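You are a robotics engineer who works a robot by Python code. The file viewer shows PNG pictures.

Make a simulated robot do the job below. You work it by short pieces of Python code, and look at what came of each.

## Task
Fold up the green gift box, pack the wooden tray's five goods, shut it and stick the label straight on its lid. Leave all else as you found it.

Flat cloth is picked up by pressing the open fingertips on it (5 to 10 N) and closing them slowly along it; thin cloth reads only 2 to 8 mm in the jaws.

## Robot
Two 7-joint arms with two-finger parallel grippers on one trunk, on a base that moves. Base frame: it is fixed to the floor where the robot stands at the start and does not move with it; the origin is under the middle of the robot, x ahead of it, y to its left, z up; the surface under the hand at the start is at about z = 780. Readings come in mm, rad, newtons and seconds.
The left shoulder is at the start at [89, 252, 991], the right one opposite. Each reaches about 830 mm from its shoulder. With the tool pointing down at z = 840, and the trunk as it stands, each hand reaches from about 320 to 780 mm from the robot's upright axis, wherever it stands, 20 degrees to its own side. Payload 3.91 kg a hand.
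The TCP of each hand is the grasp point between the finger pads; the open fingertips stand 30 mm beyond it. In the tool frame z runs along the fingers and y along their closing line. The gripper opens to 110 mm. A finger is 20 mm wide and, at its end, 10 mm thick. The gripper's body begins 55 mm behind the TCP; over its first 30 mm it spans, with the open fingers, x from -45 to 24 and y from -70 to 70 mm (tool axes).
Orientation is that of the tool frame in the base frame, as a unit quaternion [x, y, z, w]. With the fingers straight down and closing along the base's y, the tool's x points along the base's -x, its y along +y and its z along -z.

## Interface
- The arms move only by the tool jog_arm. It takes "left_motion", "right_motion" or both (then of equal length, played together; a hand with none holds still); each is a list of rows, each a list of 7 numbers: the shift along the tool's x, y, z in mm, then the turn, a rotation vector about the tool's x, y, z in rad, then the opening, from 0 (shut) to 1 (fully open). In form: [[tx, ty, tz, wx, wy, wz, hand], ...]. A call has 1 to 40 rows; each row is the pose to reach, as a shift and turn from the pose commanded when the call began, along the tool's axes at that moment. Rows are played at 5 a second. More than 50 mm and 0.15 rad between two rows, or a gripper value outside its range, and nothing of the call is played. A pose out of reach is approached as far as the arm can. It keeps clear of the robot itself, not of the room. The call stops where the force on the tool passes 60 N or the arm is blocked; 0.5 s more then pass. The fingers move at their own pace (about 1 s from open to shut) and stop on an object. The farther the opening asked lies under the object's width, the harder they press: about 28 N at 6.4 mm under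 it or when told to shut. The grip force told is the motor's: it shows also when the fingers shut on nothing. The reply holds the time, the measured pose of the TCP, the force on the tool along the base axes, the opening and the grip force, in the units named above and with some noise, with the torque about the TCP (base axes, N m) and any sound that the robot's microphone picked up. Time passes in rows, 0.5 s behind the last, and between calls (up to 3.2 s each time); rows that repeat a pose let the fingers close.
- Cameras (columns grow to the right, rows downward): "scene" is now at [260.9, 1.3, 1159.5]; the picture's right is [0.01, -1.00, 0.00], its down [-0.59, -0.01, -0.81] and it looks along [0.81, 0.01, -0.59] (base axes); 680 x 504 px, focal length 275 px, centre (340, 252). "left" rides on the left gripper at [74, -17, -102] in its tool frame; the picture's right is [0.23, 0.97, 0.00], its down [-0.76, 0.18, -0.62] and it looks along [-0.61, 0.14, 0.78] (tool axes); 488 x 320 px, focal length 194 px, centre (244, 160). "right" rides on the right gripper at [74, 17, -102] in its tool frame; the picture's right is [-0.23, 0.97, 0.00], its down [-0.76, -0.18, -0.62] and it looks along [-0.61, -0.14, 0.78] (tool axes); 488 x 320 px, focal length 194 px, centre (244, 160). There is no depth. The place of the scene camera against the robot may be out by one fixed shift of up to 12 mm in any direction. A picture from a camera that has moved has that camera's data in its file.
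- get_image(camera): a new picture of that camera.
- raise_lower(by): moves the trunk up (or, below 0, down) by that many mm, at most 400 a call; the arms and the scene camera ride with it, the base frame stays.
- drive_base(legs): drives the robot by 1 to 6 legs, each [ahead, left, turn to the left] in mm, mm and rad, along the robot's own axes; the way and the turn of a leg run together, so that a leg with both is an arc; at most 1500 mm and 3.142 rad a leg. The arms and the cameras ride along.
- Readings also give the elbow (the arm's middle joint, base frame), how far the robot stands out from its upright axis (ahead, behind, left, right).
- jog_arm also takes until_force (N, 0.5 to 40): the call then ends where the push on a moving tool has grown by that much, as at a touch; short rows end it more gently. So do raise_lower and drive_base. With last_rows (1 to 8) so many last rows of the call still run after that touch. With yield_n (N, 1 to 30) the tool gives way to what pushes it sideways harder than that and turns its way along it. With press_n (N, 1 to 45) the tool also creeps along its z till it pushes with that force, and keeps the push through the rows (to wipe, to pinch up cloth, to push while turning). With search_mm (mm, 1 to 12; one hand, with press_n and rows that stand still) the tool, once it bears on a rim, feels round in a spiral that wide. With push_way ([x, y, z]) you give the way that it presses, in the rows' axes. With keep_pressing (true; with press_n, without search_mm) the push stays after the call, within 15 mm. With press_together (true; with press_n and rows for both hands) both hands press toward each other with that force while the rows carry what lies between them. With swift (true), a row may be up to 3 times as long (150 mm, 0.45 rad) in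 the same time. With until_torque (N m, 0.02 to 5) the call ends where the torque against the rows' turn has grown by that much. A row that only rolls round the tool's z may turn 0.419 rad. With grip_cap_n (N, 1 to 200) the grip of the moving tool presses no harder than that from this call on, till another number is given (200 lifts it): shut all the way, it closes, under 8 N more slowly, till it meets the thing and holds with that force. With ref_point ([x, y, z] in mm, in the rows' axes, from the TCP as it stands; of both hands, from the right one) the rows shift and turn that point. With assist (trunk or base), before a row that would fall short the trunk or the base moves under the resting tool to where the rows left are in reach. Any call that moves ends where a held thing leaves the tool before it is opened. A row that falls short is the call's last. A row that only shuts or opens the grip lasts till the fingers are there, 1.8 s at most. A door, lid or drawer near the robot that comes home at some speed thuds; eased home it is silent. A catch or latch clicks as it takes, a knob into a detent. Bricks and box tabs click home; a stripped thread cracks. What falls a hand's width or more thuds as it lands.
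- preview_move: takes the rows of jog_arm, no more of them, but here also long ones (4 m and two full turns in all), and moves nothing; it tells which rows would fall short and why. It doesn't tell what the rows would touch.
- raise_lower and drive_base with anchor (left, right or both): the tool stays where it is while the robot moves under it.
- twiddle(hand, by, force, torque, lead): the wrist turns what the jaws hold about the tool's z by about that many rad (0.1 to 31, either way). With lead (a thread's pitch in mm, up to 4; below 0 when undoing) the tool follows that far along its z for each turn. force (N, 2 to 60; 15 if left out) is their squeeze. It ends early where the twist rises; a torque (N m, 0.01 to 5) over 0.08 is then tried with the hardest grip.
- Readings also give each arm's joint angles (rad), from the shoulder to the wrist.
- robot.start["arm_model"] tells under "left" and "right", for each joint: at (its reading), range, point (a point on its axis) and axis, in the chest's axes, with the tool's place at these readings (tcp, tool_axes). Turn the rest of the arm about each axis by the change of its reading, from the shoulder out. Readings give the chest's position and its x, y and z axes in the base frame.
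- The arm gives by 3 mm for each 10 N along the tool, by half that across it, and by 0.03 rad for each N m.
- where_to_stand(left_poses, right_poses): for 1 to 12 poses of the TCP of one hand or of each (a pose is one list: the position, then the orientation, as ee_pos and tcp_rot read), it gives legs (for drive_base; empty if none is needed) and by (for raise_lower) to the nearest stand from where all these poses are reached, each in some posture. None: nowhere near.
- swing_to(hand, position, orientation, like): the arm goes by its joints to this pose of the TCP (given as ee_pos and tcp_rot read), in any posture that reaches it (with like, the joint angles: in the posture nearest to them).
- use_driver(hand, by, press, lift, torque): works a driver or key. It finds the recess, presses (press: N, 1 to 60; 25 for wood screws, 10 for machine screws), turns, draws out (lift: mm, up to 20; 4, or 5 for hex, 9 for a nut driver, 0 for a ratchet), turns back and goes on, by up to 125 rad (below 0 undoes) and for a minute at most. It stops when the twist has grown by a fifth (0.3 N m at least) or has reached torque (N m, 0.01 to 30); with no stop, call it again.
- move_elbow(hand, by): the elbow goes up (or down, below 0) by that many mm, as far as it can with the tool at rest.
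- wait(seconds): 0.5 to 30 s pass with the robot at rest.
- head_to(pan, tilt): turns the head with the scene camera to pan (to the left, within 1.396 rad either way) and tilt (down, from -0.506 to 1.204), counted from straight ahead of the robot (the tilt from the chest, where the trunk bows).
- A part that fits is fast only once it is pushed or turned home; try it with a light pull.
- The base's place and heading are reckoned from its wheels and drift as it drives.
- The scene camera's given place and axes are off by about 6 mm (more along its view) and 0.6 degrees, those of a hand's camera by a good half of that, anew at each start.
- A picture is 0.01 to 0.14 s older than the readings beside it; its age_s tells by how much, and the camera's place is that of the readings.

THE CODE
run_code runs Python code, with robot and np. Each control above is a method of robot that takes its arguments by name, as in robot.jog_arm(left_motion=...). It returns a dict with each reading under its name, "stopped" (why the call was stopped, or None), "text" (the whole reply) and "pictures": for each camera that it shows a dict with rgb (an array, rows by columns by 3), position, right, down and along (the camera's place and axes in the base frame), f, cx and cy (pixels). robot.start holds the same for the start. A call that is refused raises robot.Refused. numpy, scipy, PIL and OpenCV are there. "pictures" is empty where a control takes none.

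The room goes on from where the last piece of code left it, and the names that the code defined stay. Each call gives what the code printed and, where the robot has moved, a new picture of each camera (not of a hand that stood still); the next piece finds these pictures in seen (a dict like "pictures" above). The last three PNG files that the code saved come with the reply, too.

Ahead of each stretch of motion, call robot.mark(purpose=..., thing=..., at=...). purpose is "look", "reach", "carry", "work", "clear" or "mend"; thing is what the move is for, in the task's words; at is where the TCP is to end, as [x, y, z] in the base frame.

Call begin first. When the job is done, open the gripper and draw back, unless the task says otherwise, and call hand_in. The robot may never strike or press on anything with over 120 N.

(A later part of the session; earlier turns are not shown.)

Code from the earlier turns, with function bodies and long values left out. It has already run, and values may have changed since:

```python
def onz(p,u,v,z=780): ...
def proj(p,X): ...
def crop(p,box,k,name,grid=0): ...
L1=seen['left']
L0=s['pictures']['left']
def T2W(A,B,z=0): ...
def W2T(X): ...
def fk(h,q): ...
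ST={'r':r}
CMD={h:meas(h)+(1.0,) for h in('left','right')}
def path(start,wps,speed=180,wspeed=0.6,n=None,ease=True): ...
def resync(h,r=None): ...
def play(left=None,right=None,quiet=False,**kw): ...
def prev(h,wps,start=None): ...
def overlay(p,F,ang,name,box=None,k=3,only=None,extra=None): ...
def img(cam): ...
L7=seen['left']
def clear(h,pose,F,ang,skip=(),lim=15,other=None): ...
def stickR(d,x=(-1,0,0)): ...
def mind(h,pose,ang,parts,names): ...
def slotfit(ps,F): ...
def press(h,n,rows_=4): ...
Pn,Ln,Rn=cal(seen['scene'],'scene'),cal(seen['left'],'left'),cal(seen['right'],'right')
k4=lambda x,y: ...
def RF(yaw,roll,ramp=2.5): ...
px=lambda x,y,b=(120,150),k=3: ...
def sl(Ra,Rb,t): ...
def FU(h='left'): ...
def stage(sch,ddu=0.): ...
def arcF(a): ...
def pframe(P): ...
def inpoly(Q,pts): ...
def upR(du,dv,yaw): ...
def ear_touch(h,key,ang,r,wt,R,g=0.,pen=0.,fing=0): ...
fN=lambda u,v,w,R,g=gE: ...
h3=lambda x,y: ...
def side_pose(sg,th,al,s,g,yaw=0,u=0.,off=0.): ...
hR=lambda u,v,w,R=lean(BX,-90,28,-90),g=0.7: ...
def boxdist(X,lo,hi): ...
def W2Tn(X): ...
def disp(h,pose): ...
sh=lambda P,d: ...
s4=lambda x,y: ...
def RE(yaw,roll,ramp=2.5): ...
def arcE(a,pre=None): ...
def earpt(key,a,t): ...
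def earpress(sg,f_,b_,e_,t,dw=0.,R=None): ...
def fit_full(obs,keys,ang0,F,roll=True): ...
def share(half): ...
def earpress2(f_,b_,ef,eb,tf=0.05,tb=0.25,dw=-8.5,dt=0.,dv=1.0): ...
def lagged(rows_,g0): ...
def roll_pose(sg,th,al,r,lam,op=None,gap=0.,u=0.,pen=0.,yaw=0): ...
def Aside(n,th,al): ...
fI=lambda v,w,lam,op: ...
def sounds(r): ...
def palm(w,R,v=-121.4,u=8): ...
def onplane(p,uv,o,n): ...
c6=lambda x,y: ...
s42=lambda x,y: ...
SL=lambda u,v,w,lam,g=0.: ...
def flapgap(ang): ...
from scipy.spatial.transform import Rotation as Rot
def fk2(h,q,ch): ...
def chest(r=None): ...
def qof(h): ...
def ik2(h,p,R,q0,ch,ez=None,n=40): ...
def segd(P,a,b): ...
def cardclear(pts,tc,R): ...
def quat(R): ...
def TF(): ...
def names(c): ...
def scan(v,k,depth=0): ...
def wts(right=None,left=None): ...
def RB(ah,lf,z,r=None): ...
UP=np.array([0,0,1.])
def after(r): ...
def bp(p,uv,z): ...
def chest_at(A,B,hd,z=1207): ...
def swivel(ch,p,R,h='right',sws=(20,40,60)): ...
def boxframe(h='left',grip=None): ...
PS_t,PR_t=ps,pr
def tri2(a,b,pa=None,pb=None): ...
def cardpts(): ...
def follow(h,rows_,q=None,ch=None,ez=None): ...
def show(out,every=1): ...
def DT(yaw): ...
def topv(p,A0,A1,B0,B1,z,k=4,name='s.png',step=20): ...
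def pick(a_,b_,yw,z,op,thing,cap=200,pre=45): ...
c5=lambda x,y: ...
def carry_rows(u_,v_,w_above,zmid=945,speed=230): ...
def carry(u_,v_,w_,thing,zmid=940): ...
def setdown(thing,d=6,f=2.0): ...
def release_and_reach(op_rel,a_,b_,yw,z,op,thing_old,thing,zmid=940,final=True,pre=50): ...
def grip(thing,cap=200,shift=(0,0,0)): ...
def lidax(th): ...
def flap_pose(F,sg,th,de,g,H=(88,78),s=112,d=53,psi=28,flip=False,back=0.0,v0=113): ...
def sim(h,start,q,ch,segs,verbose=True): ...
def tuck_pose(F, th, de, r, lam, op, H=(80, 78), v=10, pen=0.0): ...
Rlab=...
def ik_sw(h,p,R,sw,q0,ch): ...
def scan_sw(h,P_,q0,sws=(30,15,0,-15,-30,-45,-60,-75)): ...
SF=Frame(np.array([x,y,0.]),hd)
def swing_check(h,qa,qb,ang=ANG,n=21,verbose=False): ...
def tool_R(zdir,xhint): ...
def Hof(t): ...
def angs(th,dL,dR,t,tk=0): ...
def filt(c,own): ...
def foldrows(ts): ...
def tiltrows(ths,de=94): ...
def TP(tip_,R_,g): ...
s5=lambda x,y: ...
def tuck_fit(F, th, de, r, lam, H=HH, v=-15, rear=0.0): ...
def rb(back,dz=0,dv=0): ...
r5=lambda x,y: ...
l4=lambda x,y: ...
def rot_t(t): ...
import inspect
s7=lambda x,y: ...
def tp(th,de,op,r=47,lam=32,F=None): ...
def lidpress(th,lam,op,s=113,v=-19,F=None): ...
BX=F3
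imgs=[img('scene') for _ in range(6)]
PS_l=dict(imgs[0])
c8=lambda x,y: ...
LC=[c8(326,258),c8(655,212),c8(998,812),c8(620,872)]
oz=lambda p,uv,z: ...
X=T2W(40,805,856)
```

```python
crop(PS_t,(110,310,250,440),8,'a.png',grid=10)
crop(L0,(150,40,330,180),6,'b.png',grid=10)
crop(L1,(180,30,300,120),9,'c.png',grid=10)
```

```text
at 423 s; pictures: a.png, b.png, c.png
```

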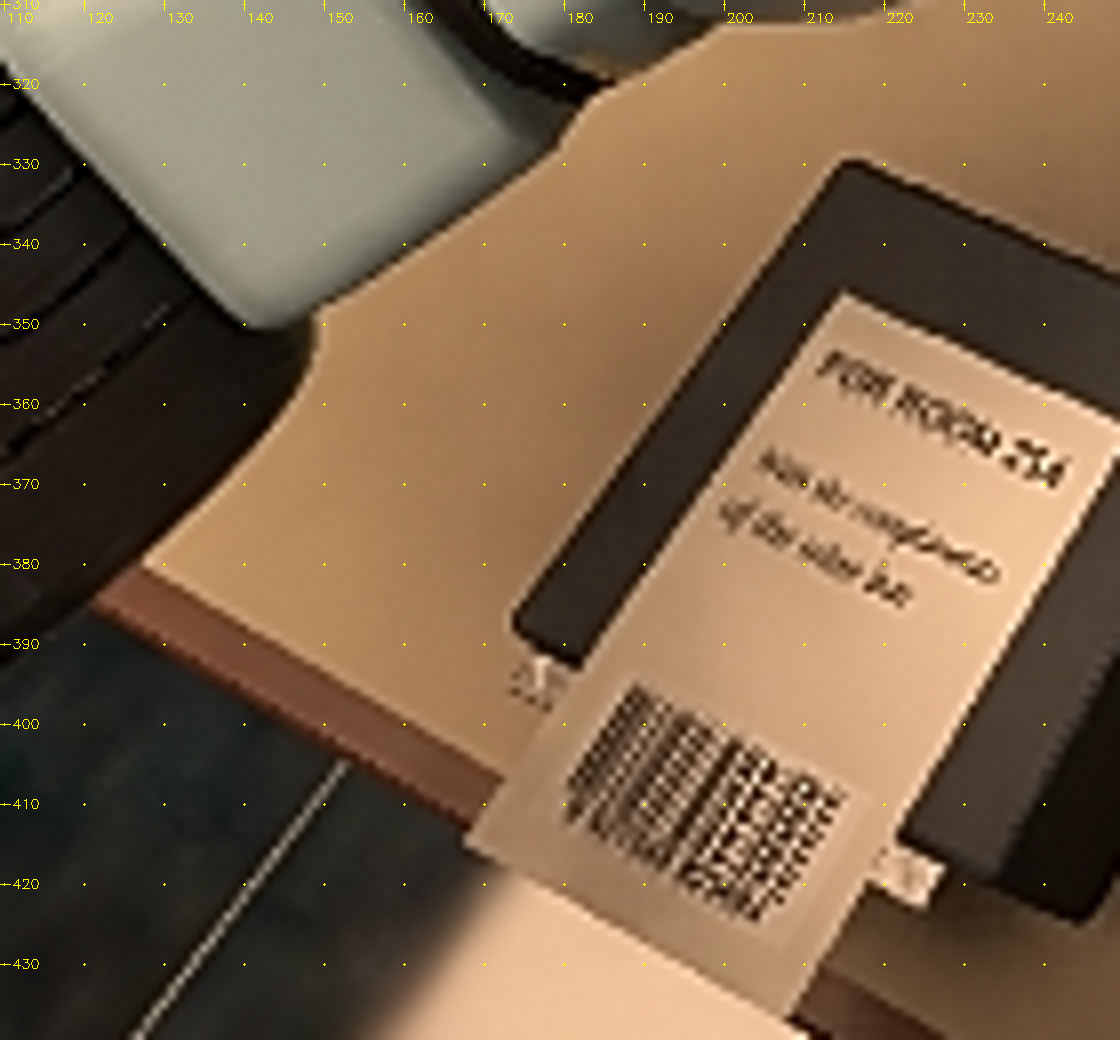

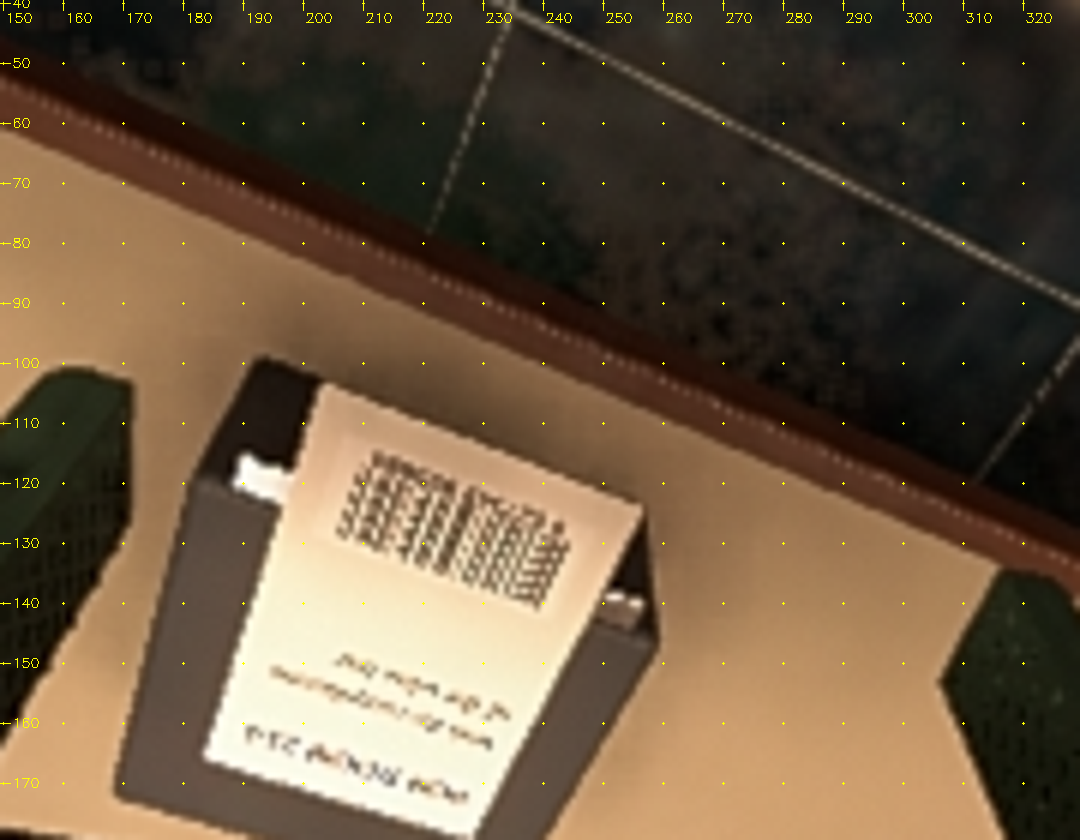

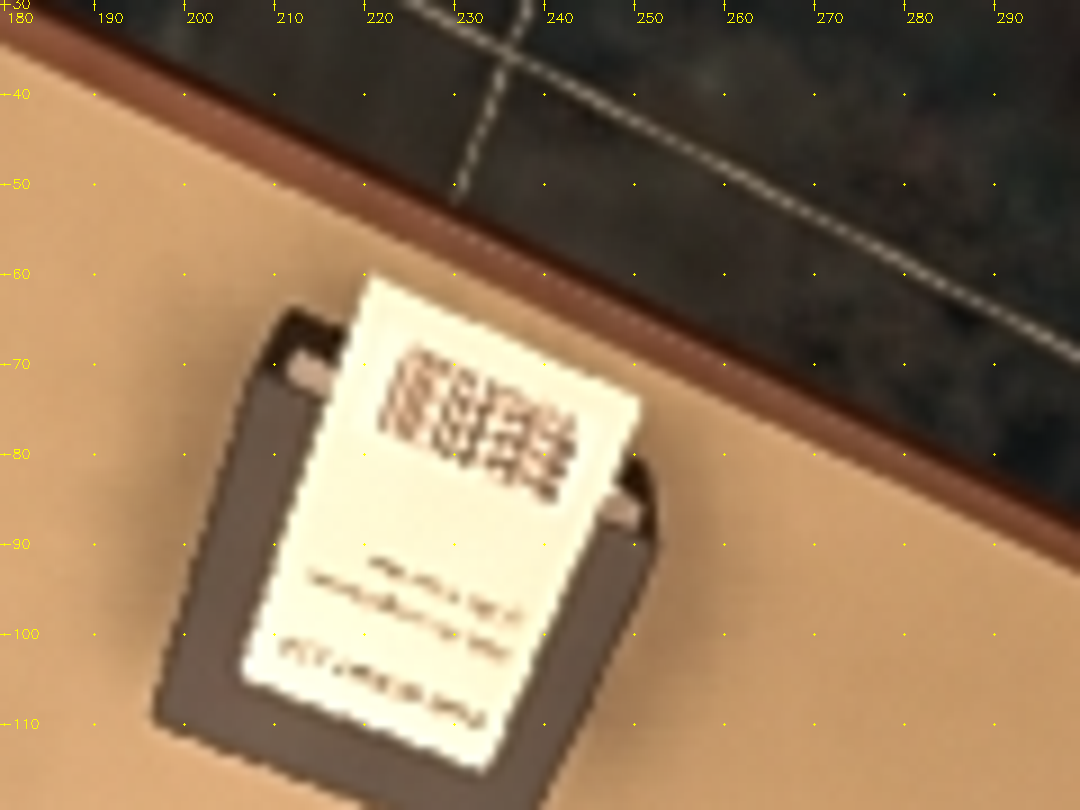

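```python
ca=lambda x,y: np.array([110+x/8-0.5,310+y/8-0.5]); cb=lambda x,y: np.array([150+x/6-0.5,40+y/6-0.5]); cc=lambda x,y: np.array([180+x/9-0.5,30+y/9-0.5])
print('L0-L1 near-left',tri2(cb(322,381),cc(371,274),L0,L1),'near-right',tri2(cb(645,505),cc(642,398),L0,L1),'far-left',tri2(cb(202,757),cc(240,679),L0,L1))
print('PS_t-PS_l far-left',tri2(ca(845,288),LC[0],PS_t,PS_l),'near-left',tri2(ca(465,842),LC[3],PS_t,PS_l),'near-right',tri2(ca(792,1016),LC[2],PS_t,PS_l))
print('disp top far-left',tri2(ca(850,156),c8(188,154),PS_t,PS_l), 'disp base near-right',W2T(oz(PS_t,ca(1085,922),780)))
for z in (852,855,858,861):
    a=oz(PS_t,ca(845,288),z);b=oz(PS_t,ca(465,842),z);c=oz(PS_t,ca(792,1016),z)
    print(z,np.linalg.norm(a-b),np.linalg.norm(b-c), 'L0',np.linalg.norm(oz(L0,cb(322,381),z)-oz(L0,cb(202,757),z)),np.linalg.norm(oz(L0,cb(322,381),z)-oz(L0,cb(645,505),z)))
for z in (850,853,856,859): print(z,W2T(oz(PS_t,ca(1003,888),z)))
```

```text
L0-L1 near-left ([0, 758, 861], np.float64(0.6)) near-right ([0, 833, 857], np.float64(0.8)) far-left ([118, 759, 854], np.float64(1.4))
PS_t-PS_l far-left ([128, 838, 843], np.float64(9.7)) near-left ([12, 833, 844], np.float64(10.6)) near-right ([14, 755, 845], np.float64(10.5))
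disp top far-left ([154, 858, 842], np.float64(9.8)) disp base near-right [ 42.1 733.5 780. ]
852 115.39541117331983 76.27543233281898 L0 115.29414800707416 76.42624487055535
855 114.68854621769458 75.80820032122485 L0 113.86073547486848 75.47606362475479
858 113.98168126206917 75.34096830963075 L0 112.42732294266285 74.52588237895434
861 113.27481630644385 74.87373629803659 L0 110.99391041045718 73.57570113315377
850 [ 42.  729.9 850. ]
853 [ 42.1 728.9 853. ]
856 [ 42.2 727.9 856. ]
859 [ 42.2 726.9 859. ]
at 423 s; pictures: none, as the robot has not moved
```

```python
ch=chest()
ZL=855.
LP=[oz(PS_l,uv,ZL) for uv in LC]   # far-left, far-right, near-right, near-left
eL=(LP[0]+LP[1]-LP[2]-LP[3]); eL/=np.linalg.norm(eL)
wL=(LP[0]+LP[3]-LP[1]-LP[2]); wL/=np.linalg.norm(wL)
print('heading long',np.degrees(np.arctan2(eL[1],eL[0])),'short',np.degrees(np.arctan2(wL[1],wL[0]))-90,'box',np.degrees(BX.yaw))
NL=(LP[2]+LP[3])/2
print(W2T(NL),SF.inv(NL))
def Rhor(e,tilt=0):
    z=np.array(e,float); x=np.cross(z,UP); x/=np.linalg.norm(x); R_=np.c_[x,np.cross(z,x),z]
    return Rot.from_rotvec(-x*np.radians(tilt)).as_matrix()@R_
RL=Rhor(eL); print(np.round(SF.R.T@RL,2), np.round(SF.R.T@Rhor(eL,10),2))
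WT=lambda tipw,R_,g:(np.array(tipw,float)-30*R_[:,2],R_,g)
from scipy.spatial.transform import Slerp
def mix(Ra,Rb,t): return Slerp([0,1],Rot.from_matrix([Ra,Rb]))(t).as_matrix()
Rh=CMD['right'][1]
gL=30/110
pre=WT(NL-32*eL,RL,gL); gr=WT(NL+19*eL,RL,gL)
W_=[TP((101,-62,100),Rh,0.85),TP((85,-150,135),mix(Rh,RL,0.1),0.65),WT(SF.p(420,-290,965-780),mix(Rh,RL,0.45),0.4),WT(SF.p(230,-335,945-780),mix(Rh,RL,0.85),gL),WT(NL-38*eL+35*UP,RL,gL),pre]
print(SF.p(0,0,0),BX.p(0,0,0))
rr=path(CMD['right'],W_,220,0.7)
o=follow('right',rr+list(path(pre,[gr],60)))
for i,(x,P_) in enumerate(zip(o,rr+list(path(pre,[gr],60)))): print(i,np.round(x[0],2).tolist(),round(x[1]),round(x[2]),'elb',np.round(SF.inv(x[3][3])).tolist(),'wr',np.round(SF.inv(x[3][5])).tolist(),'disp',disp('right',P_),x[4])
```

```text
lb [323.0, -406.0, 1115.0] wr [517.0, -176.0, 1044.0] disp 162 [216, 213, 405, 437, 409]
13 [1.57, 0.58, -1.64, 1.51, 1.01, -1.26, 0.82] 0 0 elb [318.0, -408.0, 1102.0] wr [507.0, -180.0, 1013.0] disp 142 [212, 209, 398, 430, 401]
14 [1.52, 0.58, -1.68, 1.49, 0.94, -1.2, 0.83] 0 0 elb [313.0, -407.0, 1087.0] wr [496.0, -184.0, 979.0] disp 125 [211, 208, 391, 423, 393]
15 [1.47, 0.57, -1.71, 1.45, 0.87, -1.13, 0.85] 0 0 elb [308.0, -403.0, 1071.0] wr [486.0, -188.0, 941.0] disp 109 [212, 209, 384, 418, 388]
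16 [1.41, 0.54, -1.74, 1.38, 0.79, -1.06, 0.86] 0 0 elb [302.0, -396.0, 1052.0] wr [476.0, -191.0, 899.0] disp 100 [216, 213, 379, 413, 386]
17 [1.34, 0.5, -1.77, 1.27, 0.72, -0.98, 0.88] 0 0 elb [296.0, -383.0, 1030.0] wr [465.0, -194.0, 855.0] disp 90 [224, 221, 375, 409, 390]
18 [1.26, 0.44, -1.79, 1.13, 0.65, -0.88, 0.9] 0 0 elb [288.0, -364.0, 1007.0] wr [455.0, -197.0, 808.0] disp 97 [238, 235, 376, 407, 399]
19 [1.18, 0.35, -1.81, 0.93, 0.59, -0.76, 0.9] 0 0 elb [277.0, -337.0, 981.0] wr [443.0, -200.0, 759.0] disp 90 [262, 259, 380, 411, 413]
20 [1.08, 0.2, -1.82, 0.6, 0.58, -0.59, 0.86] 0 0 elb [260.0, -289.0, 951.0] wr [432.0, -203.0, 710.0] disp 96 [305, 302, 387, 420, 432]
21 [0.96, -0.03, -2.45, 0.06, 1.36, -0.31, 0.68] 24 2 elb [216.0, -219.0, 918.0] wr [403.0, -216.0, 672.0] disp 113 [375, 352, 376, 435, 455]
22 [0.89, -0.04, -2.47, 0.05, 1.21, -0.25, 0.88] 58 5 elb [195.0, -219.0, 906.0] wr [366.0, -216.0, 649.0] disp 144 [378, 351, 374, 455, 481]
23 [0.9, 0.0, -2.55, 0.2, 0.86, -0.26, 1.43] 91 14 elb [197.0, -233.0, 906.0] wr [337.0, -215.0, 631.0] disp 180 [364, 344, 376, 477, 508]
24 [0.78, -0.05, -2.52, 0.05, 0.9, -0.2, 1.36] 131 17 elb [162.0, -216.0, 891.0] wr [304.0, -208.0, 617.0] disp 217 [386, 360, 384, 499, 536]
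25 [0.84, -0.02, -2.55, 0.15, 0.24, -0.28, 2.13] 156 23 elb [181.0, -225.0, 898.0] wr [319.0, -209.0, 622.0] disp 254 [374, 352, 382, 520, 563]
26 [0.81, -0.02, -2.55, 0.15, 0.19, -0.33, 2.14] 182 21 elb [169.0, -228.0, 893.0] wr [297.0, -214.0, 612.0] disp 288 [373, 351, 380, 541, 587]
27 [0.77, -0.01, -2.54, 0.15, 0.15, -0.37, 2.12] 204 19 elb [158.0, -231.0, 888.0] wr [276.0, -220.0, 603.0] disp 319 [372, 349, 377, 559, 608]
28 [0.74, 0.0, -2.54, 0.15, 0.12, -0.41, 2.09] 222 16 elb [148.0, -234.0, 884.0] wr [256.0, -226.0, 596.0] disp 345 [372, 348, 376, 574, 625]
29 [0.71, 0.01, -2.54, 0.15, 0.09, -0.45, 2.06] 234 14 elb [139.0, -236.0, 881.0] wr [238.0, -231.0, 589.0] disp 364 [371, 347, 375, 584, 635]
30 [0.68, 0.02, -2.54, 0.15, 0.05, -0.52, 2.03] 240 12 elb [128.0, -238.0, 878.0] wr [219.0, -234.0, 583.0] disp 380 [373, 349, 377, 590, 638]
31 [0.63, 0.02, -2.54, 0.15, -0.02, -0.62, 1.99] 247 11 elb [114.0, -240.0, 875.0] wr [192.0, -237.0, 576.0] disp 401 [376, 353, 382, 597, 638]
32 [0.59, 0.03, -2.54, 0.15, -0.08, -0.73, 1.96] 255 12 elb [99.0, -241.0, 872.0] wr [162.0, -240.0, 570.0] disp 421 [380, 358, 389, 605, 631]
33 [0.54, 0.03, -2.53, 0.15, -0.14, -0.84, 1.94] 264 13 elb [83.0, -243.0, 869.0] wr [131.0, -244.0, 564.0] disp 444 [384, 365, 397, 615, 626]
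34 [0.49, 0.04, -2.53, 0.15, -0.18, -0.95, 1.92] 275 14 elb [67.0, -246.0, 868.0] wr [101.0, -250.0, 561.0] disp 472 [388, 370, 404, 626, 621]
35 [0.45, 0.05, -2.52, 0.15, -0.22, -1.06, 1.9] 288 16 elb [53.0, -250.0, 867.0] wr [73.0, -257.0, 559.0] disp 498 [392, 376, 411, 637, 619]
36 [0.41, 0.06, -2.52, 0.15, -0.26, -1.15, 1.87] 301 18 elb [41.0, -253.0, 867.0] wr [51.0, -264.0, 558.0] disp 520 [395, 379, 416, 647, 618]
37 [0.39, 0.07, -2.51, 0.15, -0.28, -1.23, 1.83] 311 19 elb [33.0, -257.0, 867.0] wr [36.0, -270.0, 558.0] disp 531 [397, 381, 418, 654, 617]
38 [0.37, 0.08, -2.51, 0.15, -0.3, -1.26, 1.82] 308 18 elb [29.0, -258.0, 867.0] wr [28.0, -274.0, 559.0] disp 526 [397, 382, 420, 650, 610]
39 [0.36, 0.09, -2.5, 0.15, -0.32, -1.29, 1.81] 296 18 elb [25.0, -260.0, 867.0] wr [20.0, -277.0, 559.0] disp 513 [398, 383, 421, 638, 596]
40 [0.35, 0.09, -2.49, 0.15, -0.34, -1.33, 1.8] 275 17 elb [21.0, -262.0, 867.0] wr [13.0, -281.0, 559.0] disp 491 [399, 384, 422, 619, 574]
41 [0.34, 0.1, -2.49, 0.15, -0.36, -1.36, 1.8] 249 15 elb [17.0, -264.0, 868.0] wr [4.0, -285.0, 560.0] disp 461 [399, 385, 423, 595, 548]
42 [0.32, 0.11, -2.5, 0.15, -0.38, -1.4, 1.79] 219 14 elb [13.0, -267.0, 868.0] wr [-4.0, -291.0, 561.0] disp 427 [400, 385, 424, 566, 517]
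43 [0.31, 0.12, -2.5, 0.15, -0.41, -1.45, 1.78] 184 12 elb [8.0, -271.0, 869.0] wr [-13.0, -297.0, 562.0] disp 389 [400, 386, 424, 534, 484]
44 [0.3, 0.13, -2.51, 0.15, -0.43, -1.5, 1.78] 147 10 elb [3.0, -274.0, 870.0] wr [-22.0, -304.0, 563.0] disp 348 [400, 386, 424, 500, 450]
45 [0.28, 0.14, -2.52, 0.15, -0.46, -1.55, 1.77] 109 7 elb [-2.0, -278.0, 870.0] wr [-31.0, -311.0, 565.0] disp 306 [400, 386, 419, 466, 417]
46 [0.27, 0.15, -2.52, 0.15, -0.5, -1.6, 1.77] 70 5 elb [-6.0, -282.0, 871.0] wr [-40.0, -319.0, 567.0] disp 265 [400, 386, 400, 434, 386]
47 [0.25, 0.16, -2.52, 0.15, -0.54, -1.65, 1.76] 30 2 elb [-11.0, -286.0, 873.0] wr [-48.0, -326.0, 569.0] disp 225 [400, 386, 373, 404, 359]
48 [-1.13, -0.38, -2.49, 0.05, -2.48, -1.99, 2.98] 964 175 elb [-262.0, -109.0, 1194.0] wr [-549.0, -2.0, 1154.0] disp 190 [514, 793, 350, 377, 336]
49 [-1.09, -0.38, -1.51, 0.05, -1.5, -1.99, 2.98] 743 101 elb [-254.0, -98.0, 1157.0] wr [-542.0, 5.0, 1117.0] disp 155 [514, 779, 331, 355, 319]
50 [0.58, -0.38, -1.51, 0.05, -1.51, -1.43, 2.98] 418 103 elb [114.0, -98.0, 912.0] wr [183.0, 5.0, 629.0] disp 115 [500, 511, 316, 337, 309]
51 [0.27, -0.38, -1.43, 0.05, -1.43, -1.68, 2.98] 311 102 elb [25.0, -98.0, 903.0] wr [3.0, 5.0, 613.0] disp 81 [513, 541, 307, 325, 304]
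52 [0.33, -0.38, -1.63, 0.05, -1.62, -1.61, 2.98] 390 103 elb [37.0, -98.0, 903.0] wr [35.0, 5.0, 612.0] disp 58 [513, 536, 302, 317, 304]
53 [0.5, -0.38, -1.47, 0.05, -1.46, -1.5, 2.98] 402 105 elb [91.0, -98.0, 907.0] wr [137.0, 5.0, 620.0] disp 54 [504, 517, 300, 312, 307]
54 [0.23, -0.38, -1.51, 0.05, -1.5, -1.72, 2.98] 364 103 elb [10.0, -98.0, 905.0] wr [-23.0, 5.0, 615.0] disp 39 [514, 547, 300, 311, 310]
55 [0.48, -0.38, -1.64, 0.05, -1.63, -1.52, 2.98] 455 103 elb [80.0, -98.0, 905.0] wr [121.0, 5.0, 617.0] disp 25 [507, 520, 303, 312, 312]
56 [0.5, -0.38, -1.38, 0.05, -1.37, -1.53, 2.98] 416 108 elb [94.0, -98.0, 907.0] wr [138.0, 5.0, 620.0] disp 25 [504, 516, 306, 314, 314]
57 [0.11, -0.38, -1.63, 0.05, -1.62, -1.85, 2.98] 408 105 elb [-28.0, -98.0, 911.0] wr [-93.0, 5.0, 627.0] disp 28 [514, 566, 310, 317, 314]
58 [0.82, -0.38, -1.62, 0.05, -1.61, -1.27, 2.98] 561 102 elb [177.0, -98.0, 936.0] wr [311.0, 5.0, 677.0] disp 27 [490, 500, 313, 319, 315]
59 [0.27, -0.38, -1.22, 0.05, -1.21, -1.75, 2.98] 372 107 elb [33.0, -100.0, 902.0] wr [10.0, 4.0, 612.0] disp 28 [513, 536, 315, 321, 316]
60 [0.17, -0.38, -1.99, 0.05, -1.97, -1.85, 2.98] 486 120 elb [-21.0, -100.0, 908.0] wr [-65.0, 3.0, 621.0] disp 28 [514, 561, 316, 321, 317]
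61 [0.77, -0.38, -1.19, 0.05, -1.18, -1.32, 2.98] 491 122 elb [176.0, -100.0, 934.0] wr [293.0, 4.0, 668.0] disp 29 [489, 498, 317, 321, 317]
62 [-0.45, -0.38, -1.75, 0.05, -1.73, -1.99, 2.98] 503 113 elb [-174.0, -98.0, 994.0] wr [-378.0, 4.0, 787.0] disp 26 [514, 668, 312, 317, 314]
63 [1.07, -0.38, -1.44, 0.05, -1.44, -1.08, 2.98] 613 110 elb [243.0, -98.0, 981.0] wr [436.0, 5.0, 764.0] disp 24 [482, 495, 305, 309, 311]
64 [-0.35, -0.38, -1.41, 0.05, -1.41, -1.98, 2.98] 439 98 elb [-143.0, -98.0, 967.0] wr [-329.0, 4.0, 742.0] disp 17 [514, 642, 300, 303, 308]
65 [0.89, -0.38, -1.86, 0.05, -1.85, -1.25, 2.98] 582 97 elb [190.0, -99.0, 942.0] wr [346.0, 4.0, 697.0] disp 10 [487, 497, 294, 295, 304]
66 [0.23, -0.38, -1.16, 0.05, -1.16, -1.72, 2.98] 354 109 elb [22.0, -100.0, 902.0] wr [-13.0, 3.0, 614.0] disp 10 [513, 540, 287, 286, 300]
67 [0.2, -0.38, -1.99, 0.05, -1.98, -1.87, 2.98] 474 120 elb [-13.0, -100.0, 907.0] wr [-49.0, 3.0, 618.0] disp 10 [514, 556, 281, 279, 297]
68 [0.85, -0.38, -1.24, 0.05, -1.25, -1.3, 2.98] 460 120 elb [195.0, -99.0, 945.0] wr [332.0, 4.0, 689.0] disp 5 [486, 497, 277, 273, 295]
at 423 s; pictures: none, as the robot has not moved
```

```python
print('heading long',np.degrees(np.arctan2(eL[1],eL[0])),'short',np.degrees(np.arctan2(wL[1],wL[0]))-90,'box',np.degrees(BX.yaw))
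print(W2T(NL),SF.inv(NL)); print(np.round(SF.R.T@RL,2).tolist(), np.round(SF.R.T@Rhor(eL,10),2).tolist())
W_=[TP((101,-62,100),Rh,0.85),TP((85,-150,135),mix(Rh,RL,0.1),0.65),WT(SF.p(420,-290,945),mix(Rh,RL,0.45),0.4),WT(SF.p(230,-335,930),mix(Rh,RL,0.85),gL),WT(NL-36*eL+32*UP,RL,gL),pre]
rr=path(CMD['right'],W_,220,0.7)
allr=rr+list(path(pre,[gr],60))
o=follow('right',allr)
for i,(x,P_) in enumerate(zip(o,allr)): print(i,np.round(x[0],2).tolist(),round(x[1]),round(x[2]),'elb',np.round(SF.inv(x[3][3])).astype(int).tolist(),'wr',np.round(SF.inv(x[3][5])).astype(int).tolist(),'disp',disp('right',P_),min(x[4]))
prev('right',allr)
```

```text
heading long -8.96936501192825 short -8.792347481839585 box -11.42852194565664
[ 17.9 802.  855. ] [ 181.7 -340.7  855. ]
[[0.03, 0.0, 1.0], [-1.0, 0.0, 0.03], [0.0, -1.0, 0.0]] [[0.03, -0.17, 0.98], [-1.0, -0.0, 0.03], [-0.0, -0.98, -0.17]]
0 [1.65, 0.08, -1.45, 0.75, 1.4, -1.38, 0.66] 0 0 elb [365, -246, 1119] wr [621, -78, 1076] disp 314 354
1 [1.68, 0.1, -1.44, 0.79, 1.41, -1.42, 0.67] 0 0 elb [368, -254, 1130] wr [623, -83, 1098] disp 322 348
2 [1.71, 0.18, -1.45, 0.92, 1.39, -1.44, 0.69] 0 0 elb [368, -279, 1137] wr [614, -94, 1114] disp 313 325
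3 [1.72, 0.3, -1.47, 1.1, 1.35, -1.45, 0.71] 0 0 elb [363, -320, 1144] wr [598, -122, 1126] disp 291 288
4 [1.74, 0.42, -1.5, 1.28, 1.31, -1.46, 0.73] 0 0 elb [353, -359, 1150] wr [576, -146, 1133] disp 267 257
5 [1.76, 0.53, -1.53, 1.48, 1.23, -1.46, 0.77] 0 0 elb [340, -393, 1156] wr [542, -160, 1136] disp 240 232
6 [1.77, 0.66, -1.58, 1.71, 1.13, -1.47, 0.81] 0 0 elb [320, -429, 1163] wr [497, -177, 1137] disp 208 211
7 [1.79, 0.78, -1.62, 1.94, 1.02, -1.5, 0.85] 0 0 elb [296, -463, 1168] wr [444, -195, 1134] disp 173 198
8 [1.8, 0.91, -1.68, 2.16, 0.88, -1.53, 0.88] 0 0 elb [268, -493, 1172] wr [386, -211, 1129] disp 144 195
9 [1.79, 1.01, -1.75, 2.36, 0.71, -1.58, 0.9] 0 0 elb [240, -516, 1172] wr [329, -225, 1120] disp 130 200
10 [1.77, 1.09, -1.83, 2.49, 0.51, -1.65, 0.9] 11 2 elb [218, -531, 1168] wr [284, -237, 1104] disp 103 208
11 [1.72, 1.17, -1.94, 2.49, 0.25, -1.71, 0.87] 59 10 elb [192, -545, 1161] wr [267, -260, 1069] disp 82 219
12 [1.66, 1.26, -2.09, 2.49, -0.07, -1.75, 0.8] 95 16 elb [161, -558, 1155] wr [235, -287, 1028] disp 66 234
13 [1.58, 1.34, -2.26, 2.49, -0.43, -1.75, 0.73] 107 18 elb [129, -568, 1150] wr [184, -310, 990] disp 59 251
14 [1.47, 1.38, -2.41, 2.49, -0.78, -1.74, 0.69] 93 17 elb [107, -572, 1145] wr [126, -323, 964] disp 54 267
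15 [1.36, 1.37, -2.53, 2.49, -1.08, -1.77, 0.68] 64 13 elb [100, -572, 1136] wr [72, -326, 952] disp 41 274
16 [1.2, 1.36, -2.55, 2.49, -1.32, -1.81, 0.67] 35 7 elb [91, -571, 1125] wr [29, -325, 950] disp 42 276
17 [1.05, 1.33, -2.55, 2.49, -1.51, -1.88, 0.65] 6 1 elb [85, -569, 1112] wr [-8, -321, 954] disp 40 276
18 [0.91, 1.27, -2.55, 2.39, -1.66, -1.97, 0.63] 0 0 elb [82, -563, 1091] wr [-45, -330, 933] disp 29 269
19 [0.71, 1.25, -2.4, 2.26, -1.76, -1.99, 0.61] 0 0 elb [66, -559, 1077] wr [-69, -342, 905] disp 26 277
20 [0.64, 1.22, -2.31, 2.16, -1.77, -1.99, 0.62] 0 0 elb [62, -554, 1065] wr [-74, -348, 880] disp 26 276
21 [0.61, 1.17, -2.27, 2.08, -1.72, -1.99, 0.66] 0 0 elb [64, -547, 1049] wr [-70, -348, 855] disp 24 268
22 [0.63, 1.17, -2.26, 2.09, -1.7, -1.97, 0.66] 0 0 elb [66, -548, 1052] wr [-62, -348, 855] disp 17 267
23 [0.66, 1.18, -2.25, 2.1, -1.68, -1.94, 0.67] 0 0 elb [69, -549, 1055] wr [-51, -347, 855] disp 10 266
24 [0.68, 1.19, -2.24, 2.11, -1.66, -1.91, 0.68] 0 0 elb [72, -551, 1059] wr [-39, -347, 855] disp 10 265
25 [0.71, 1.2, -2.23, 2.12, -1.64, -1.88, 0.68] 0 0 elb [75, -552, 1062] wr [-27, -347, 855] disp 10 263
26 [0.72, 1.21, -2.22, 2.13, -1.63, -1.86, 0.68] 0 0 elb [77, -552, 1064] wr [-19, -346, 855] disp 5 263
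right right hand would fall short: row 11, 12, 13, 14, 15, 16, 17, 18, 19, 20, 21, 22, 23, 24, 25, 26, 27 (row 11: joint 4 at its end (1 is at the shoulder); short by 4.0 mm and 0.017 rad; another posture of the arm reaches the last pose; with assist the robot looks for a place from which the rows are in reach)
at 423 s; pictures: scene
```

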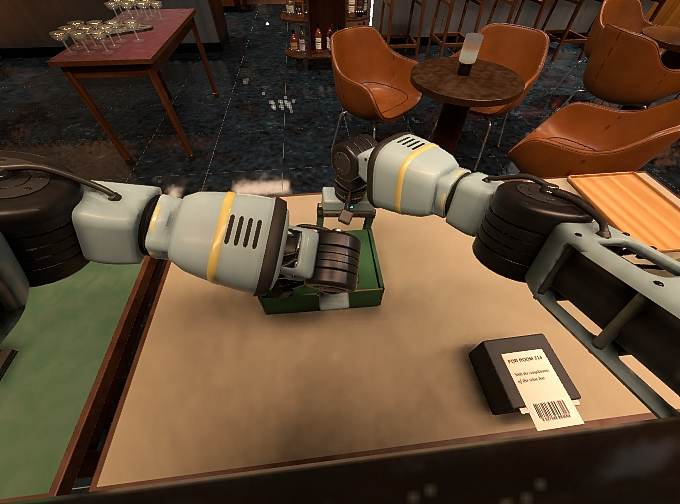

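```python
print(W2T(np.array([0,0,0.])))
pts_=[T2W(a,b,0) for a in (-450,-600) for b in (830,1140,1450)]
pl=img('left'); pr=img('right')
for k,v in list(globals().items()):
    if isinstance(v,dict) and 'rgb' in v:
        ok=[]
        for X in pts_:
            d=(X-v['position'])@v['along']; uv=proj(v,X) if d>0 else (-1,-1)
            ok.append(int(d>0 and 0<uv[0]<v['rgb'].shape[1] and 0<uv[1]<v['rgb'].shape[0]))
        if sum(ok): print(k,ok,np.round(W2T(v['position'])))
```

```text
[-418.6  448.1    0. ]
Rn [1, 1, 0, 1, 1, 0] [301. 889. 930.]
L6 [1, 0, 0, 0, 0, 0] [ 269. 1066.  914.]
L7 [1, 0, 0, 0, 0, 0] [ 284. 1067.  935.]
at 423 s; pictures: none, as the robot has not moved
```

```python
overlay(Rn,BX,None,'a.png',k=2,extra=pts_)
overlay(L7,BX,None,'b.png',k=2,extra=pts_[:1])
print([l for l in robot.start['text'].split('\n') if 'stands' in l or 'robot x' in l])
```

```text
['robot x, y, heading: [-1.2, 3.1, 0.0]', 'stands out: [535.0, 321.0, 581.0, 427.0]']
at 423 s; pictures: a.png, b.png
```

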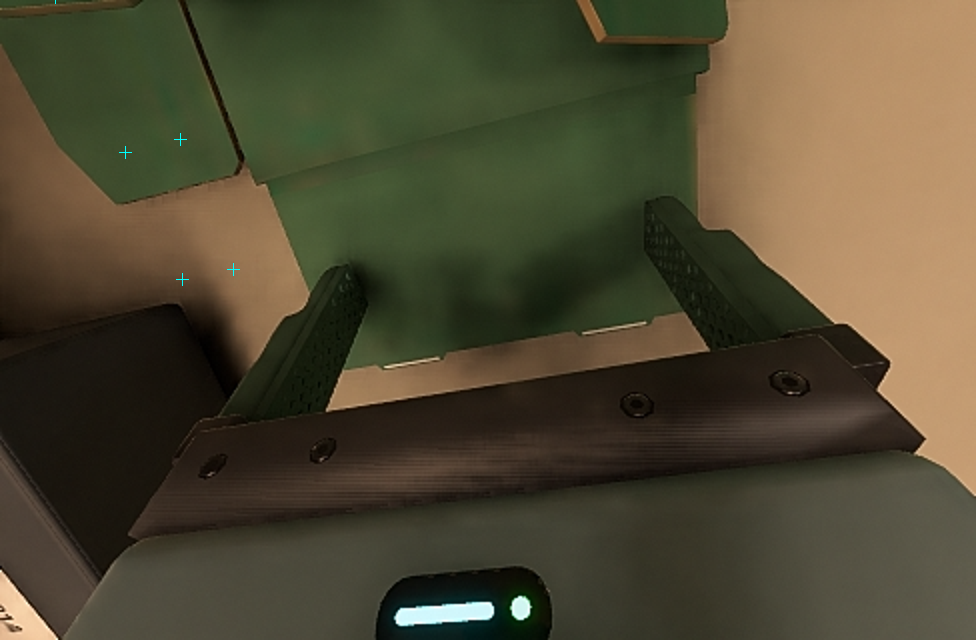

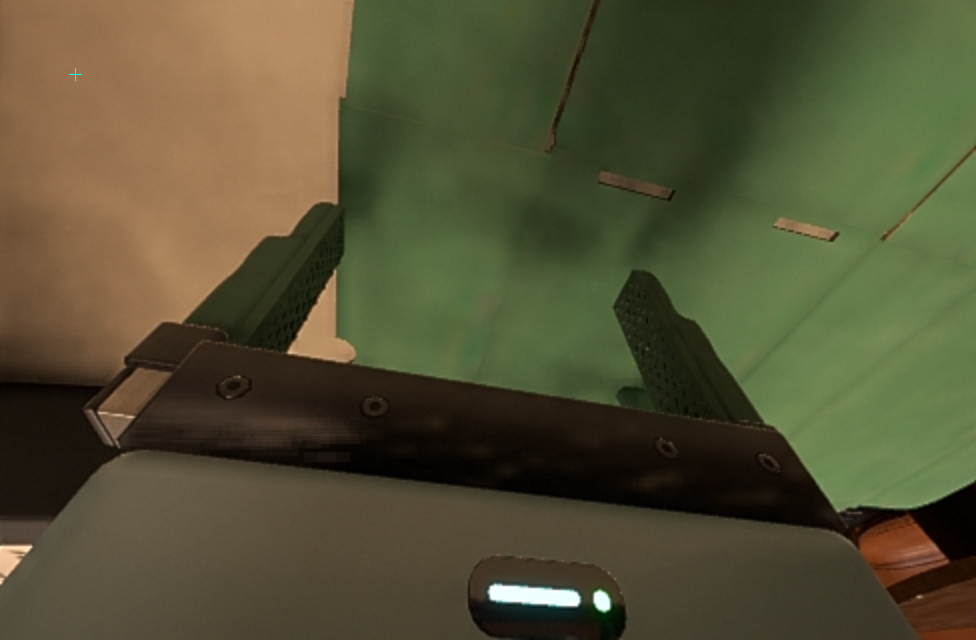

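```python
hd=ST['r']['robot x, y, heading'][2]; fw=np.array([np.cos(hd),np.sin(hd),0])
def simall(back,verbose=True):
    ch2=(chest()[0]-back*fw,chest()[1]); sh=lambda P:(P[0]-back*fw,P[1],P[2])
    r1=TP((104,-78,122),Rh,0.7)
    q=follow('right',path(CMD['right'],[TP((101,-60,90),Rh,0.85),r1]))[-1][0]
    W_=[WT(SF.p(370,-215,925),mix(Rh,RL,0.4),0.4),WT(SF.p(190,-265,905),mix(Rh,RL,0.85),gL),WT(NL-36*eL+12*UP+25*wL,RL,gL),pre]
    eu=BX.R[:,0]
    lay=TP((-38,-19,94),Rhor(eu,8),0)
    segs=[('pre',W_),('grasp',[gr]),('peel',[WT(NL-15*eL+12*UP,RL,0),WT(NL-20*eL+55*UP,RL,0)]),('carry',[TP((-120,-120,140),Rhor(eu,0),0),TP((-38,-19,125),Rhor(eu,8),0),lay]),('out',[TP((-110,-19,104),Rhor(eu,8),0.1),TP((-200,-150,150),Rhor(eu,8),0.1)])]
    sim('right',sh(r1),q,ch2,segs)
    rr=path(sh(r1),W_,200,0.6); print([disp('right',P_) for P_ in rr]); print([clear('right',P_,BX,angs(90,90,90,1,88),lim=20) for P_ in rr])
    l1=TP((-70,-10,135),CMD['left'][1],0.55)
    q=follow('left',path(CMD['left'],[l1]))[-1][0]
    for nm,Rp in (('Dn0',tool_R((0,0,-1),(-1,0,0))),('Dn0 lean',tool_R((0.3,-0.2,-1),(-1,0,0))),('Dn-90',tool_R((0,0,-1),(0,1,0))),('Dn-90 lean',tool_R((0.3,-0.2,-1),(0,1,0)))):
        print(nm); sim('left',sh(l1),q,ch2,[('press',[TP((45,-19,120),Rp,0.3),TP((45,-19,79),Rp,0.3)]),('wipe',[TP((-50,-19,79),Rp,0.3)])])
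for b in (100,130,160): print('BACK',b); simall(b)
```

```text
BACK 100
  pre 22 [1.1, 1.1, -2.5, 2.1, -1.4, -1.9, 0.7] err 35 6 tight [3, 4, 6] elb [36, -542, 1070] wr [-70, -348, 855]
  grasp 2 [1.2, 1.1, -2.5, 2.1, -1.3, -1.8, 0.8] err 0 0 tight [3] elb [49, -543, 1083] wr [-19, -346, 855]
  peel 3 [1.2, 1.3, -2.5, 2.3, -1.5, -1.8, 0.7] err 0 0 tight [3] elb [4, -567, 1118] wr [-58, -348, 910]
  carry 15 [1.4, 0.2, -1.8, 1.5, -0.4, -1.5, 0.3] err 0 0 tight [3] elb [223, -292, 1027] wr [268, -12, 905]
  out 7 [1.4, 0.6, -2.1, 2.3, -0.7, -1.9, 0.3] err 0 0 tight [] elb [179, -427, 1048] wr [104, -141, 961]
[241, 225, 207, 189, 170, 151, 132, 114, 97, 82, 71, 63, 54, 45, 37, 29, 31, 19, 19, 27, 26, 24]
[[], [], [], [], [], [], [], [], [], [], [], [], [], [], [], [], [], [], [], [], [], ['body/table:12', 'wrist/table:13']]
Dn0
  press 17 [1.7, -0.2, -1.7, 0.4, 1.6, -1.3, 0.6] err 52 2 tight [2] elb [257, 164, 1143] wr [516, 7, 1083]
  wipe 3 [1.8, -0.1, -1.8, 0.8, 1.6, -1.3, 0.9] err 28 1 tight [] elb [267, 203, 1150] wr [474, -15, 1079]
Dn0 lean
  press 17 [1.7, -0.1, -1.6, 0.7, 1.4, -1.1, 0.8] err 0 0 tight [] elb [262, 204, 1123] wr [507, 26, 1066]
  wipe 3 [1.7, 0.2, -1.7, 1.3, 1.2, -1.1, 1.2] err 0 0 tight [] elb [264, 292, 1124] wr [412, 27, 1066]
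Dn-90
  press 9 [1.7, -0.2, -1.7, 0.4, 1.6, -1.4, -1.0] err 54 1 tight [] elb [254, 155, 1142] wr [518, 6, 1083]
  wipe 3 [1.8, -0.1, -1.8, 0.8, 1.6, -1.3, -0.7] err 28 1 tight [] elb [267, 203, 1150] wr [474, -15, 1079]
Dn-90 lean
  press 8 [1.7, -0.1, -1.7, 0.7, 1.5, -1.0, -0.9] err 0 0 tight [] elb [264, 204, 1134] wr [507, 26, 1066]
  wipe 3 [1.8, 0.2, -1.8, 1.3, 1.3, -1.0, -0.4] err 0 0 tight [] elb [270, 287, 1154] wr [412, 27, 1066]
BACK 130
  pre 22 [1.2, 1.1, -2.5, 2.1, -1.4, -1.9, 0.8] err 19 3 tight [3, 4, 6] elb [17, -542, 1078] wr [-70, -348, 855]
  grasp 2 [1.3, 1.1, -2.5, 2.1, -1.3, -1.7, 0.8] err 0 0 tight [3] elb [32, -541, 1089] wr [-19, -346, 855]
  peel 3 [1.3, 1.3, -2.5, 2.3, -1.4, -1.7, 0.7] err 0 0 tight [3] elb [-16, -567, 1123] wr [-58, -348, 910]
  carry 15 [1.4, 0.2, -1.9, 1.4, -0.4, -1.4, 0.4] err 0 0 tight [3] elb [202, -281, 1040] wr [268, -12, 905]
  out 7 [1.5, 0.6, -2.1, 2.3, -0.6, -1.8, 0.3] err 0 0 tight [] elb [161, -425, 1065] wr [104, -141, 961]
[221, 207, 192, 176, 160, 144, 128, 113, 97, 82, 72, 63, 54, 45, 37, 29, 31, 19, 19, 27, 26, 24]
[[], [], [], [], [], [], [], [], [], [], [], [], [], [], [], [], [], [], [], [], [], ['body/table:12', 'wrist/table:13']]
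Dn0
  press 17 [1.7, -0.4, -1.6, 0.1, 1.5, -1.4, 0.4] err 79 2 tight [2, 4] elb [206, 110, 1140] wr [494, 15, 1082]
  wipe 3 [1.7, -0.4, -1.6, 0.1, 1.5, -1.4, 0.4] err 53 4 tight [2, 4] elb [201, 103, 1135] wr [486, 0, 1073]
Dn0 lean
  press 17 [1.7, -0.2, -1.6, 0.4, 1.5, -1.0, 0.6] err 14 0 tight [] elb [224, 163, 1127] wr [495, 30, 1063]
  wipe 3 [1.7, 0.1, -1.7, 1.2, 1.3, -1.1, 1.1] err 0 0 tight [] elb [238, 273, 1133] wr [412, 27, 1066]
Dn-90
  press 10 [1.7, -0.2, -1.7, 0.4, 1.6, -1.4, -1.0] err 80 1 tight [] elb [225, 156, 1142] wr [493, 16, 1084]
  wipe 3 [1.7, -0.2, -1.7, 0.5, 1.6, -1.4, -0.9] err 54 1 tight [] elb [225, 156, 1142] wr [474, -15, 1079]
Dn-90 lean
  press 10 [1.7, -0.3, -1.6, 0.1, 1.6, -1.0, -1.2] err 13 0 tight [2, 4] elb [209, 122, 1130] wr [496, 30, 1063]
  wipe 3 [2.4, -0.4, -1.5, 0.1, 1.7, -1.9, -3.0] err 402 107 tight [2, 4, 7] elb [173, 103, 1341] wr [431, 0, 1477]
BACK 160
  pre 22 [1.3, 1.1, -2.5, 2.1, -1.3, -1.8, 0.8] err 3 0 tight [3, 4, 6] elb [-1, -540, 1086] wr [-70, -348, 855]
  grasp 2 [1.4, 1.1, -2.5, 2.1, -1.2, -1.7, 0.8] err 0 0 tight [3] elb [14, -537, 1095] wr [-19, -346, 855]
  peel 3 [1.4, 1.3, -2.5, 2.3, -1.3, -1.6, 0.7] err 0 0 tight [3] elb [-35, -565, 1128] wr [-58, -348, 910]
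  carry 15 [1.5, 0.1, -1.9, 1.3, -0.3, -1.3, 0.4] err 0 0 tight [3] elb [180, -268, 1052] wr [268, -12, 905]
  out 7 [1.5, 0.6, -2.1, 2.2, -0.5, -1.7, 0.4] err 0 0 tight [] elb [142, -422, 1082] wr [104, -141, 961]
[201, 189, 177, 163, 150, 137, 124, 111, 97, 83, 72, 63, 54, 45, 37, 29, 31, 19, 19, 27, 26, 24]
[[], [], [], [], [], [], [], [], [], [], [], [], [], [], [], [], [], [], [], [], [], ['body/table:12', 'wrist/table:13']]
Dn0
  press 17 [1.7, -0.2, -1.6, 0.4, 1.5, -1.4, 0.5] err 107 1 tight [2] elb [196, 160, 1140] wr [467, 24, 1084]
  wipe 3 [1.7, -0.2, -1.7, 0.4, 1.5, -1.4, 0.6] err 81 1 tight [] elb [191, 146, 1138] wr [455, -2, 1080]
Dn0 lean
  press 17 [1.7, -0.1, -1.8, 0.4, 1.7, -1.0, 0.6] err 45 1 tight [] elb [200, 183, 1132] wr [465, 43, 1060]
  wipe 3 [1.8, 0.0, -1.9, 1.0, 1.5, -0.9, 1.0] err 17 0 tight [] elb [213, 243, 1161] wr [412, 27, 1066]
Dn-90
  press 11 [1.7, -0.2, -1.7, 0.4, 1.6, -1.4, -1.0] err 107 2 tight [] elb [198, 165, 1143] wr [467, 25, 1085]
  wipe 3 [1.7, -0.2, -1.8, 0.4, 1.7, -1.4, -1.0] err 81 2 tight [] elb [192, 149, 1142] wr [453, -5, 1081]
Dn-90 lean
  press 11 [1.7, -0.3, -1.6, 0.1, 1.6, -1.0, -1.3] err 45 1 tight [2, 4] elb [179, 123, 1127] wr [468, 40, 1057]
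  wipe 3 [1.9, -0.4, -1.3, 0.1, 2.0, -1.4, -3.0] err 429 112 tight [2, 4, 7] elb [179, 104, 1209] wr [470, 1, 1206]
at 423 s; pictures: none, as the robot has not moved
```

```python
ASH=angs(90,90,90,1,88); ASH['f']=89.5
resync('left'); resync('right')
Rl0=CMD['left'][1]; Rh=CMD['right'][1]
RP=tool_R((np.sin(np.radians(5)),0,-np.cos(np.radians(5))),(-1,0,0))
gP=30/110
l_a=(CMD['left'][0]-40*Rl0[:,2],Rl0,CMD['left'][2])
Lwait=TP((-10,175,175),RP,gP)
Lw=[l_a,TP((-70,50,150),mix(Rl0,RP,0.3),0.4),Lwait]
Rw=[TP((101,-58,75),Rh,0.9),TP((103,-75,115),Rh,0.8),TP((85,-190,150),mix(Rh,RL,0.2),0.5)]
pL=path(CMD['left'],Lw,200,0.7); pR=path(CMD['right'],Rw,n=len(pL))
for a,b in zip(pL,pR): print(clear('left',a,BX,ASH,lim=12,other=b),clear('right',b,BX,ASH,lim=12))
prev('left',pL); prev('right',pR)
show(follow('left',pL),5); show(follow('right',pR),5)
```

```text
['f-/f:12', 'hand:39'] ['f+/b:6', 'f-/b:7', 'f+/lid:6', 'f-/lid:7', 'f-/ebR:7', 'f-/oR:7', 'f-/sR:9', 'f-/iR:11', 'f-/dR:12']
['hand:46'] ['f+/b:9', 'f-/b:11', 'f+/lid:9', 'f-/lid:11', 'f-/ebR:12']
['hand:46'] []
['hand:60'] []
['hand:81'] []
['hand:96'] []
['hand:113'] []
['hand:127'] []
['hand:146'] []
['hand:159'] []
['hand:170'] []
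['hand:180'] []
['hand:192'] []
['hand:206'] []
['hand:221'] []
left every row is in reach
right every row is in reach
0 [1.86, 0.14, -1.92, 1.8, 1.02, -1.31, 0.23] 0 0 elb [205, 1418, 1175] [875, 573, 558, 619, 619]
5 [1.93, 0.37, -1.78, 1.95, 1.2, -1.45, 0.56] 0 0 elb [193, 1492, 1201] [928, 642, 631, 689, 667]
10 [1.91, 0.59, -1.67, 1.87, 1.38, -1.48, 0.9] 0 0 elb [165, 1558, 1199] [931, 728, 717, 764, 727]
14 [1.89, 0.65, -1.62, 1.72, 1.47, -1.47, 1.06] 0 0 elb [154, 1577, 1194] [931, 779, 763, 803, 767]
0 [1.62, 0.06, -1.45, 0.72, 1.39, -1.35, 0.64] 0 0 elb [198, 903, 1110] [360, 357, 533, 573, 556]
5 [1.71, 0.15, -1.43, 0.86, 1.42, -1.45, 0.67] 0 0 elb [204, 873, 1138] [336, 333, 519, 556, 538]
10 [1.76, 0.37, -1.51, 1.23, 1.28, -1.46, 0.71] 0 0 elb [195, 802, 1156] [276, 273, 473, 500, 482]
14 [1.78, 0.53, -1.56, 1.46, 1.18, -1.44, 0.71] 0 0 elb [178, 753, 1163] [238, 235, 426, 449, 435]
at 423 s; pictures: scene
```

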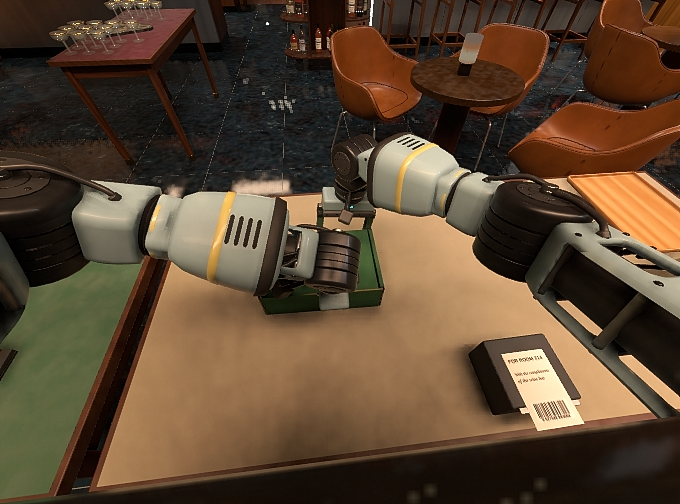

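```python
Lwait=TP((-10,150,175),RP,gP)
Lw=[l_a,TP((-70,40,150),mix(Rl0,RP,0.3),0.4),Lwait]
pL=path(CMD['left'],Lw,200,0.7); pR=path(CMD['right'],Rw,n=len(pL))
robot.mark(purpose="clear",thing="green gift box",at=Lwait[0].tolist())
r=play(left=pL,right=pR); print(sounds(r))
ps=img('scene'); pl=img('left'); pr=img('right')
crop(ps,(250,215,400,325),7,'s.png')
```

```text
!! off left 2.9 0.009
 left: tcp[-14.7 152.  204.6] tip[-12.3 152.  174.7] F[ 0.9 -0.6  0.7] T[-0.05, 0.02, 0.01] w30.6 g0.1 q[1.88, 0.59, -1.61, 1.7, 1.47, -1.48, 1.09] elbT[ 162.5 1558.  1192.2]
 right: tcp[  76.9 -186.8  179.4] tip[  84.9 -189.9  150.7] F[ 0.3  0.3 -0.7] T[-0.04, -0.01, -0.01] w60.4 g0.0 q[1.76, 0.53, -1.54, 1.46, 1.17, -1.45, 0.7] elbT[ 176.   755.7 1160.6]
[]
at 427 s; pictures: scene, right, left, s.png
```

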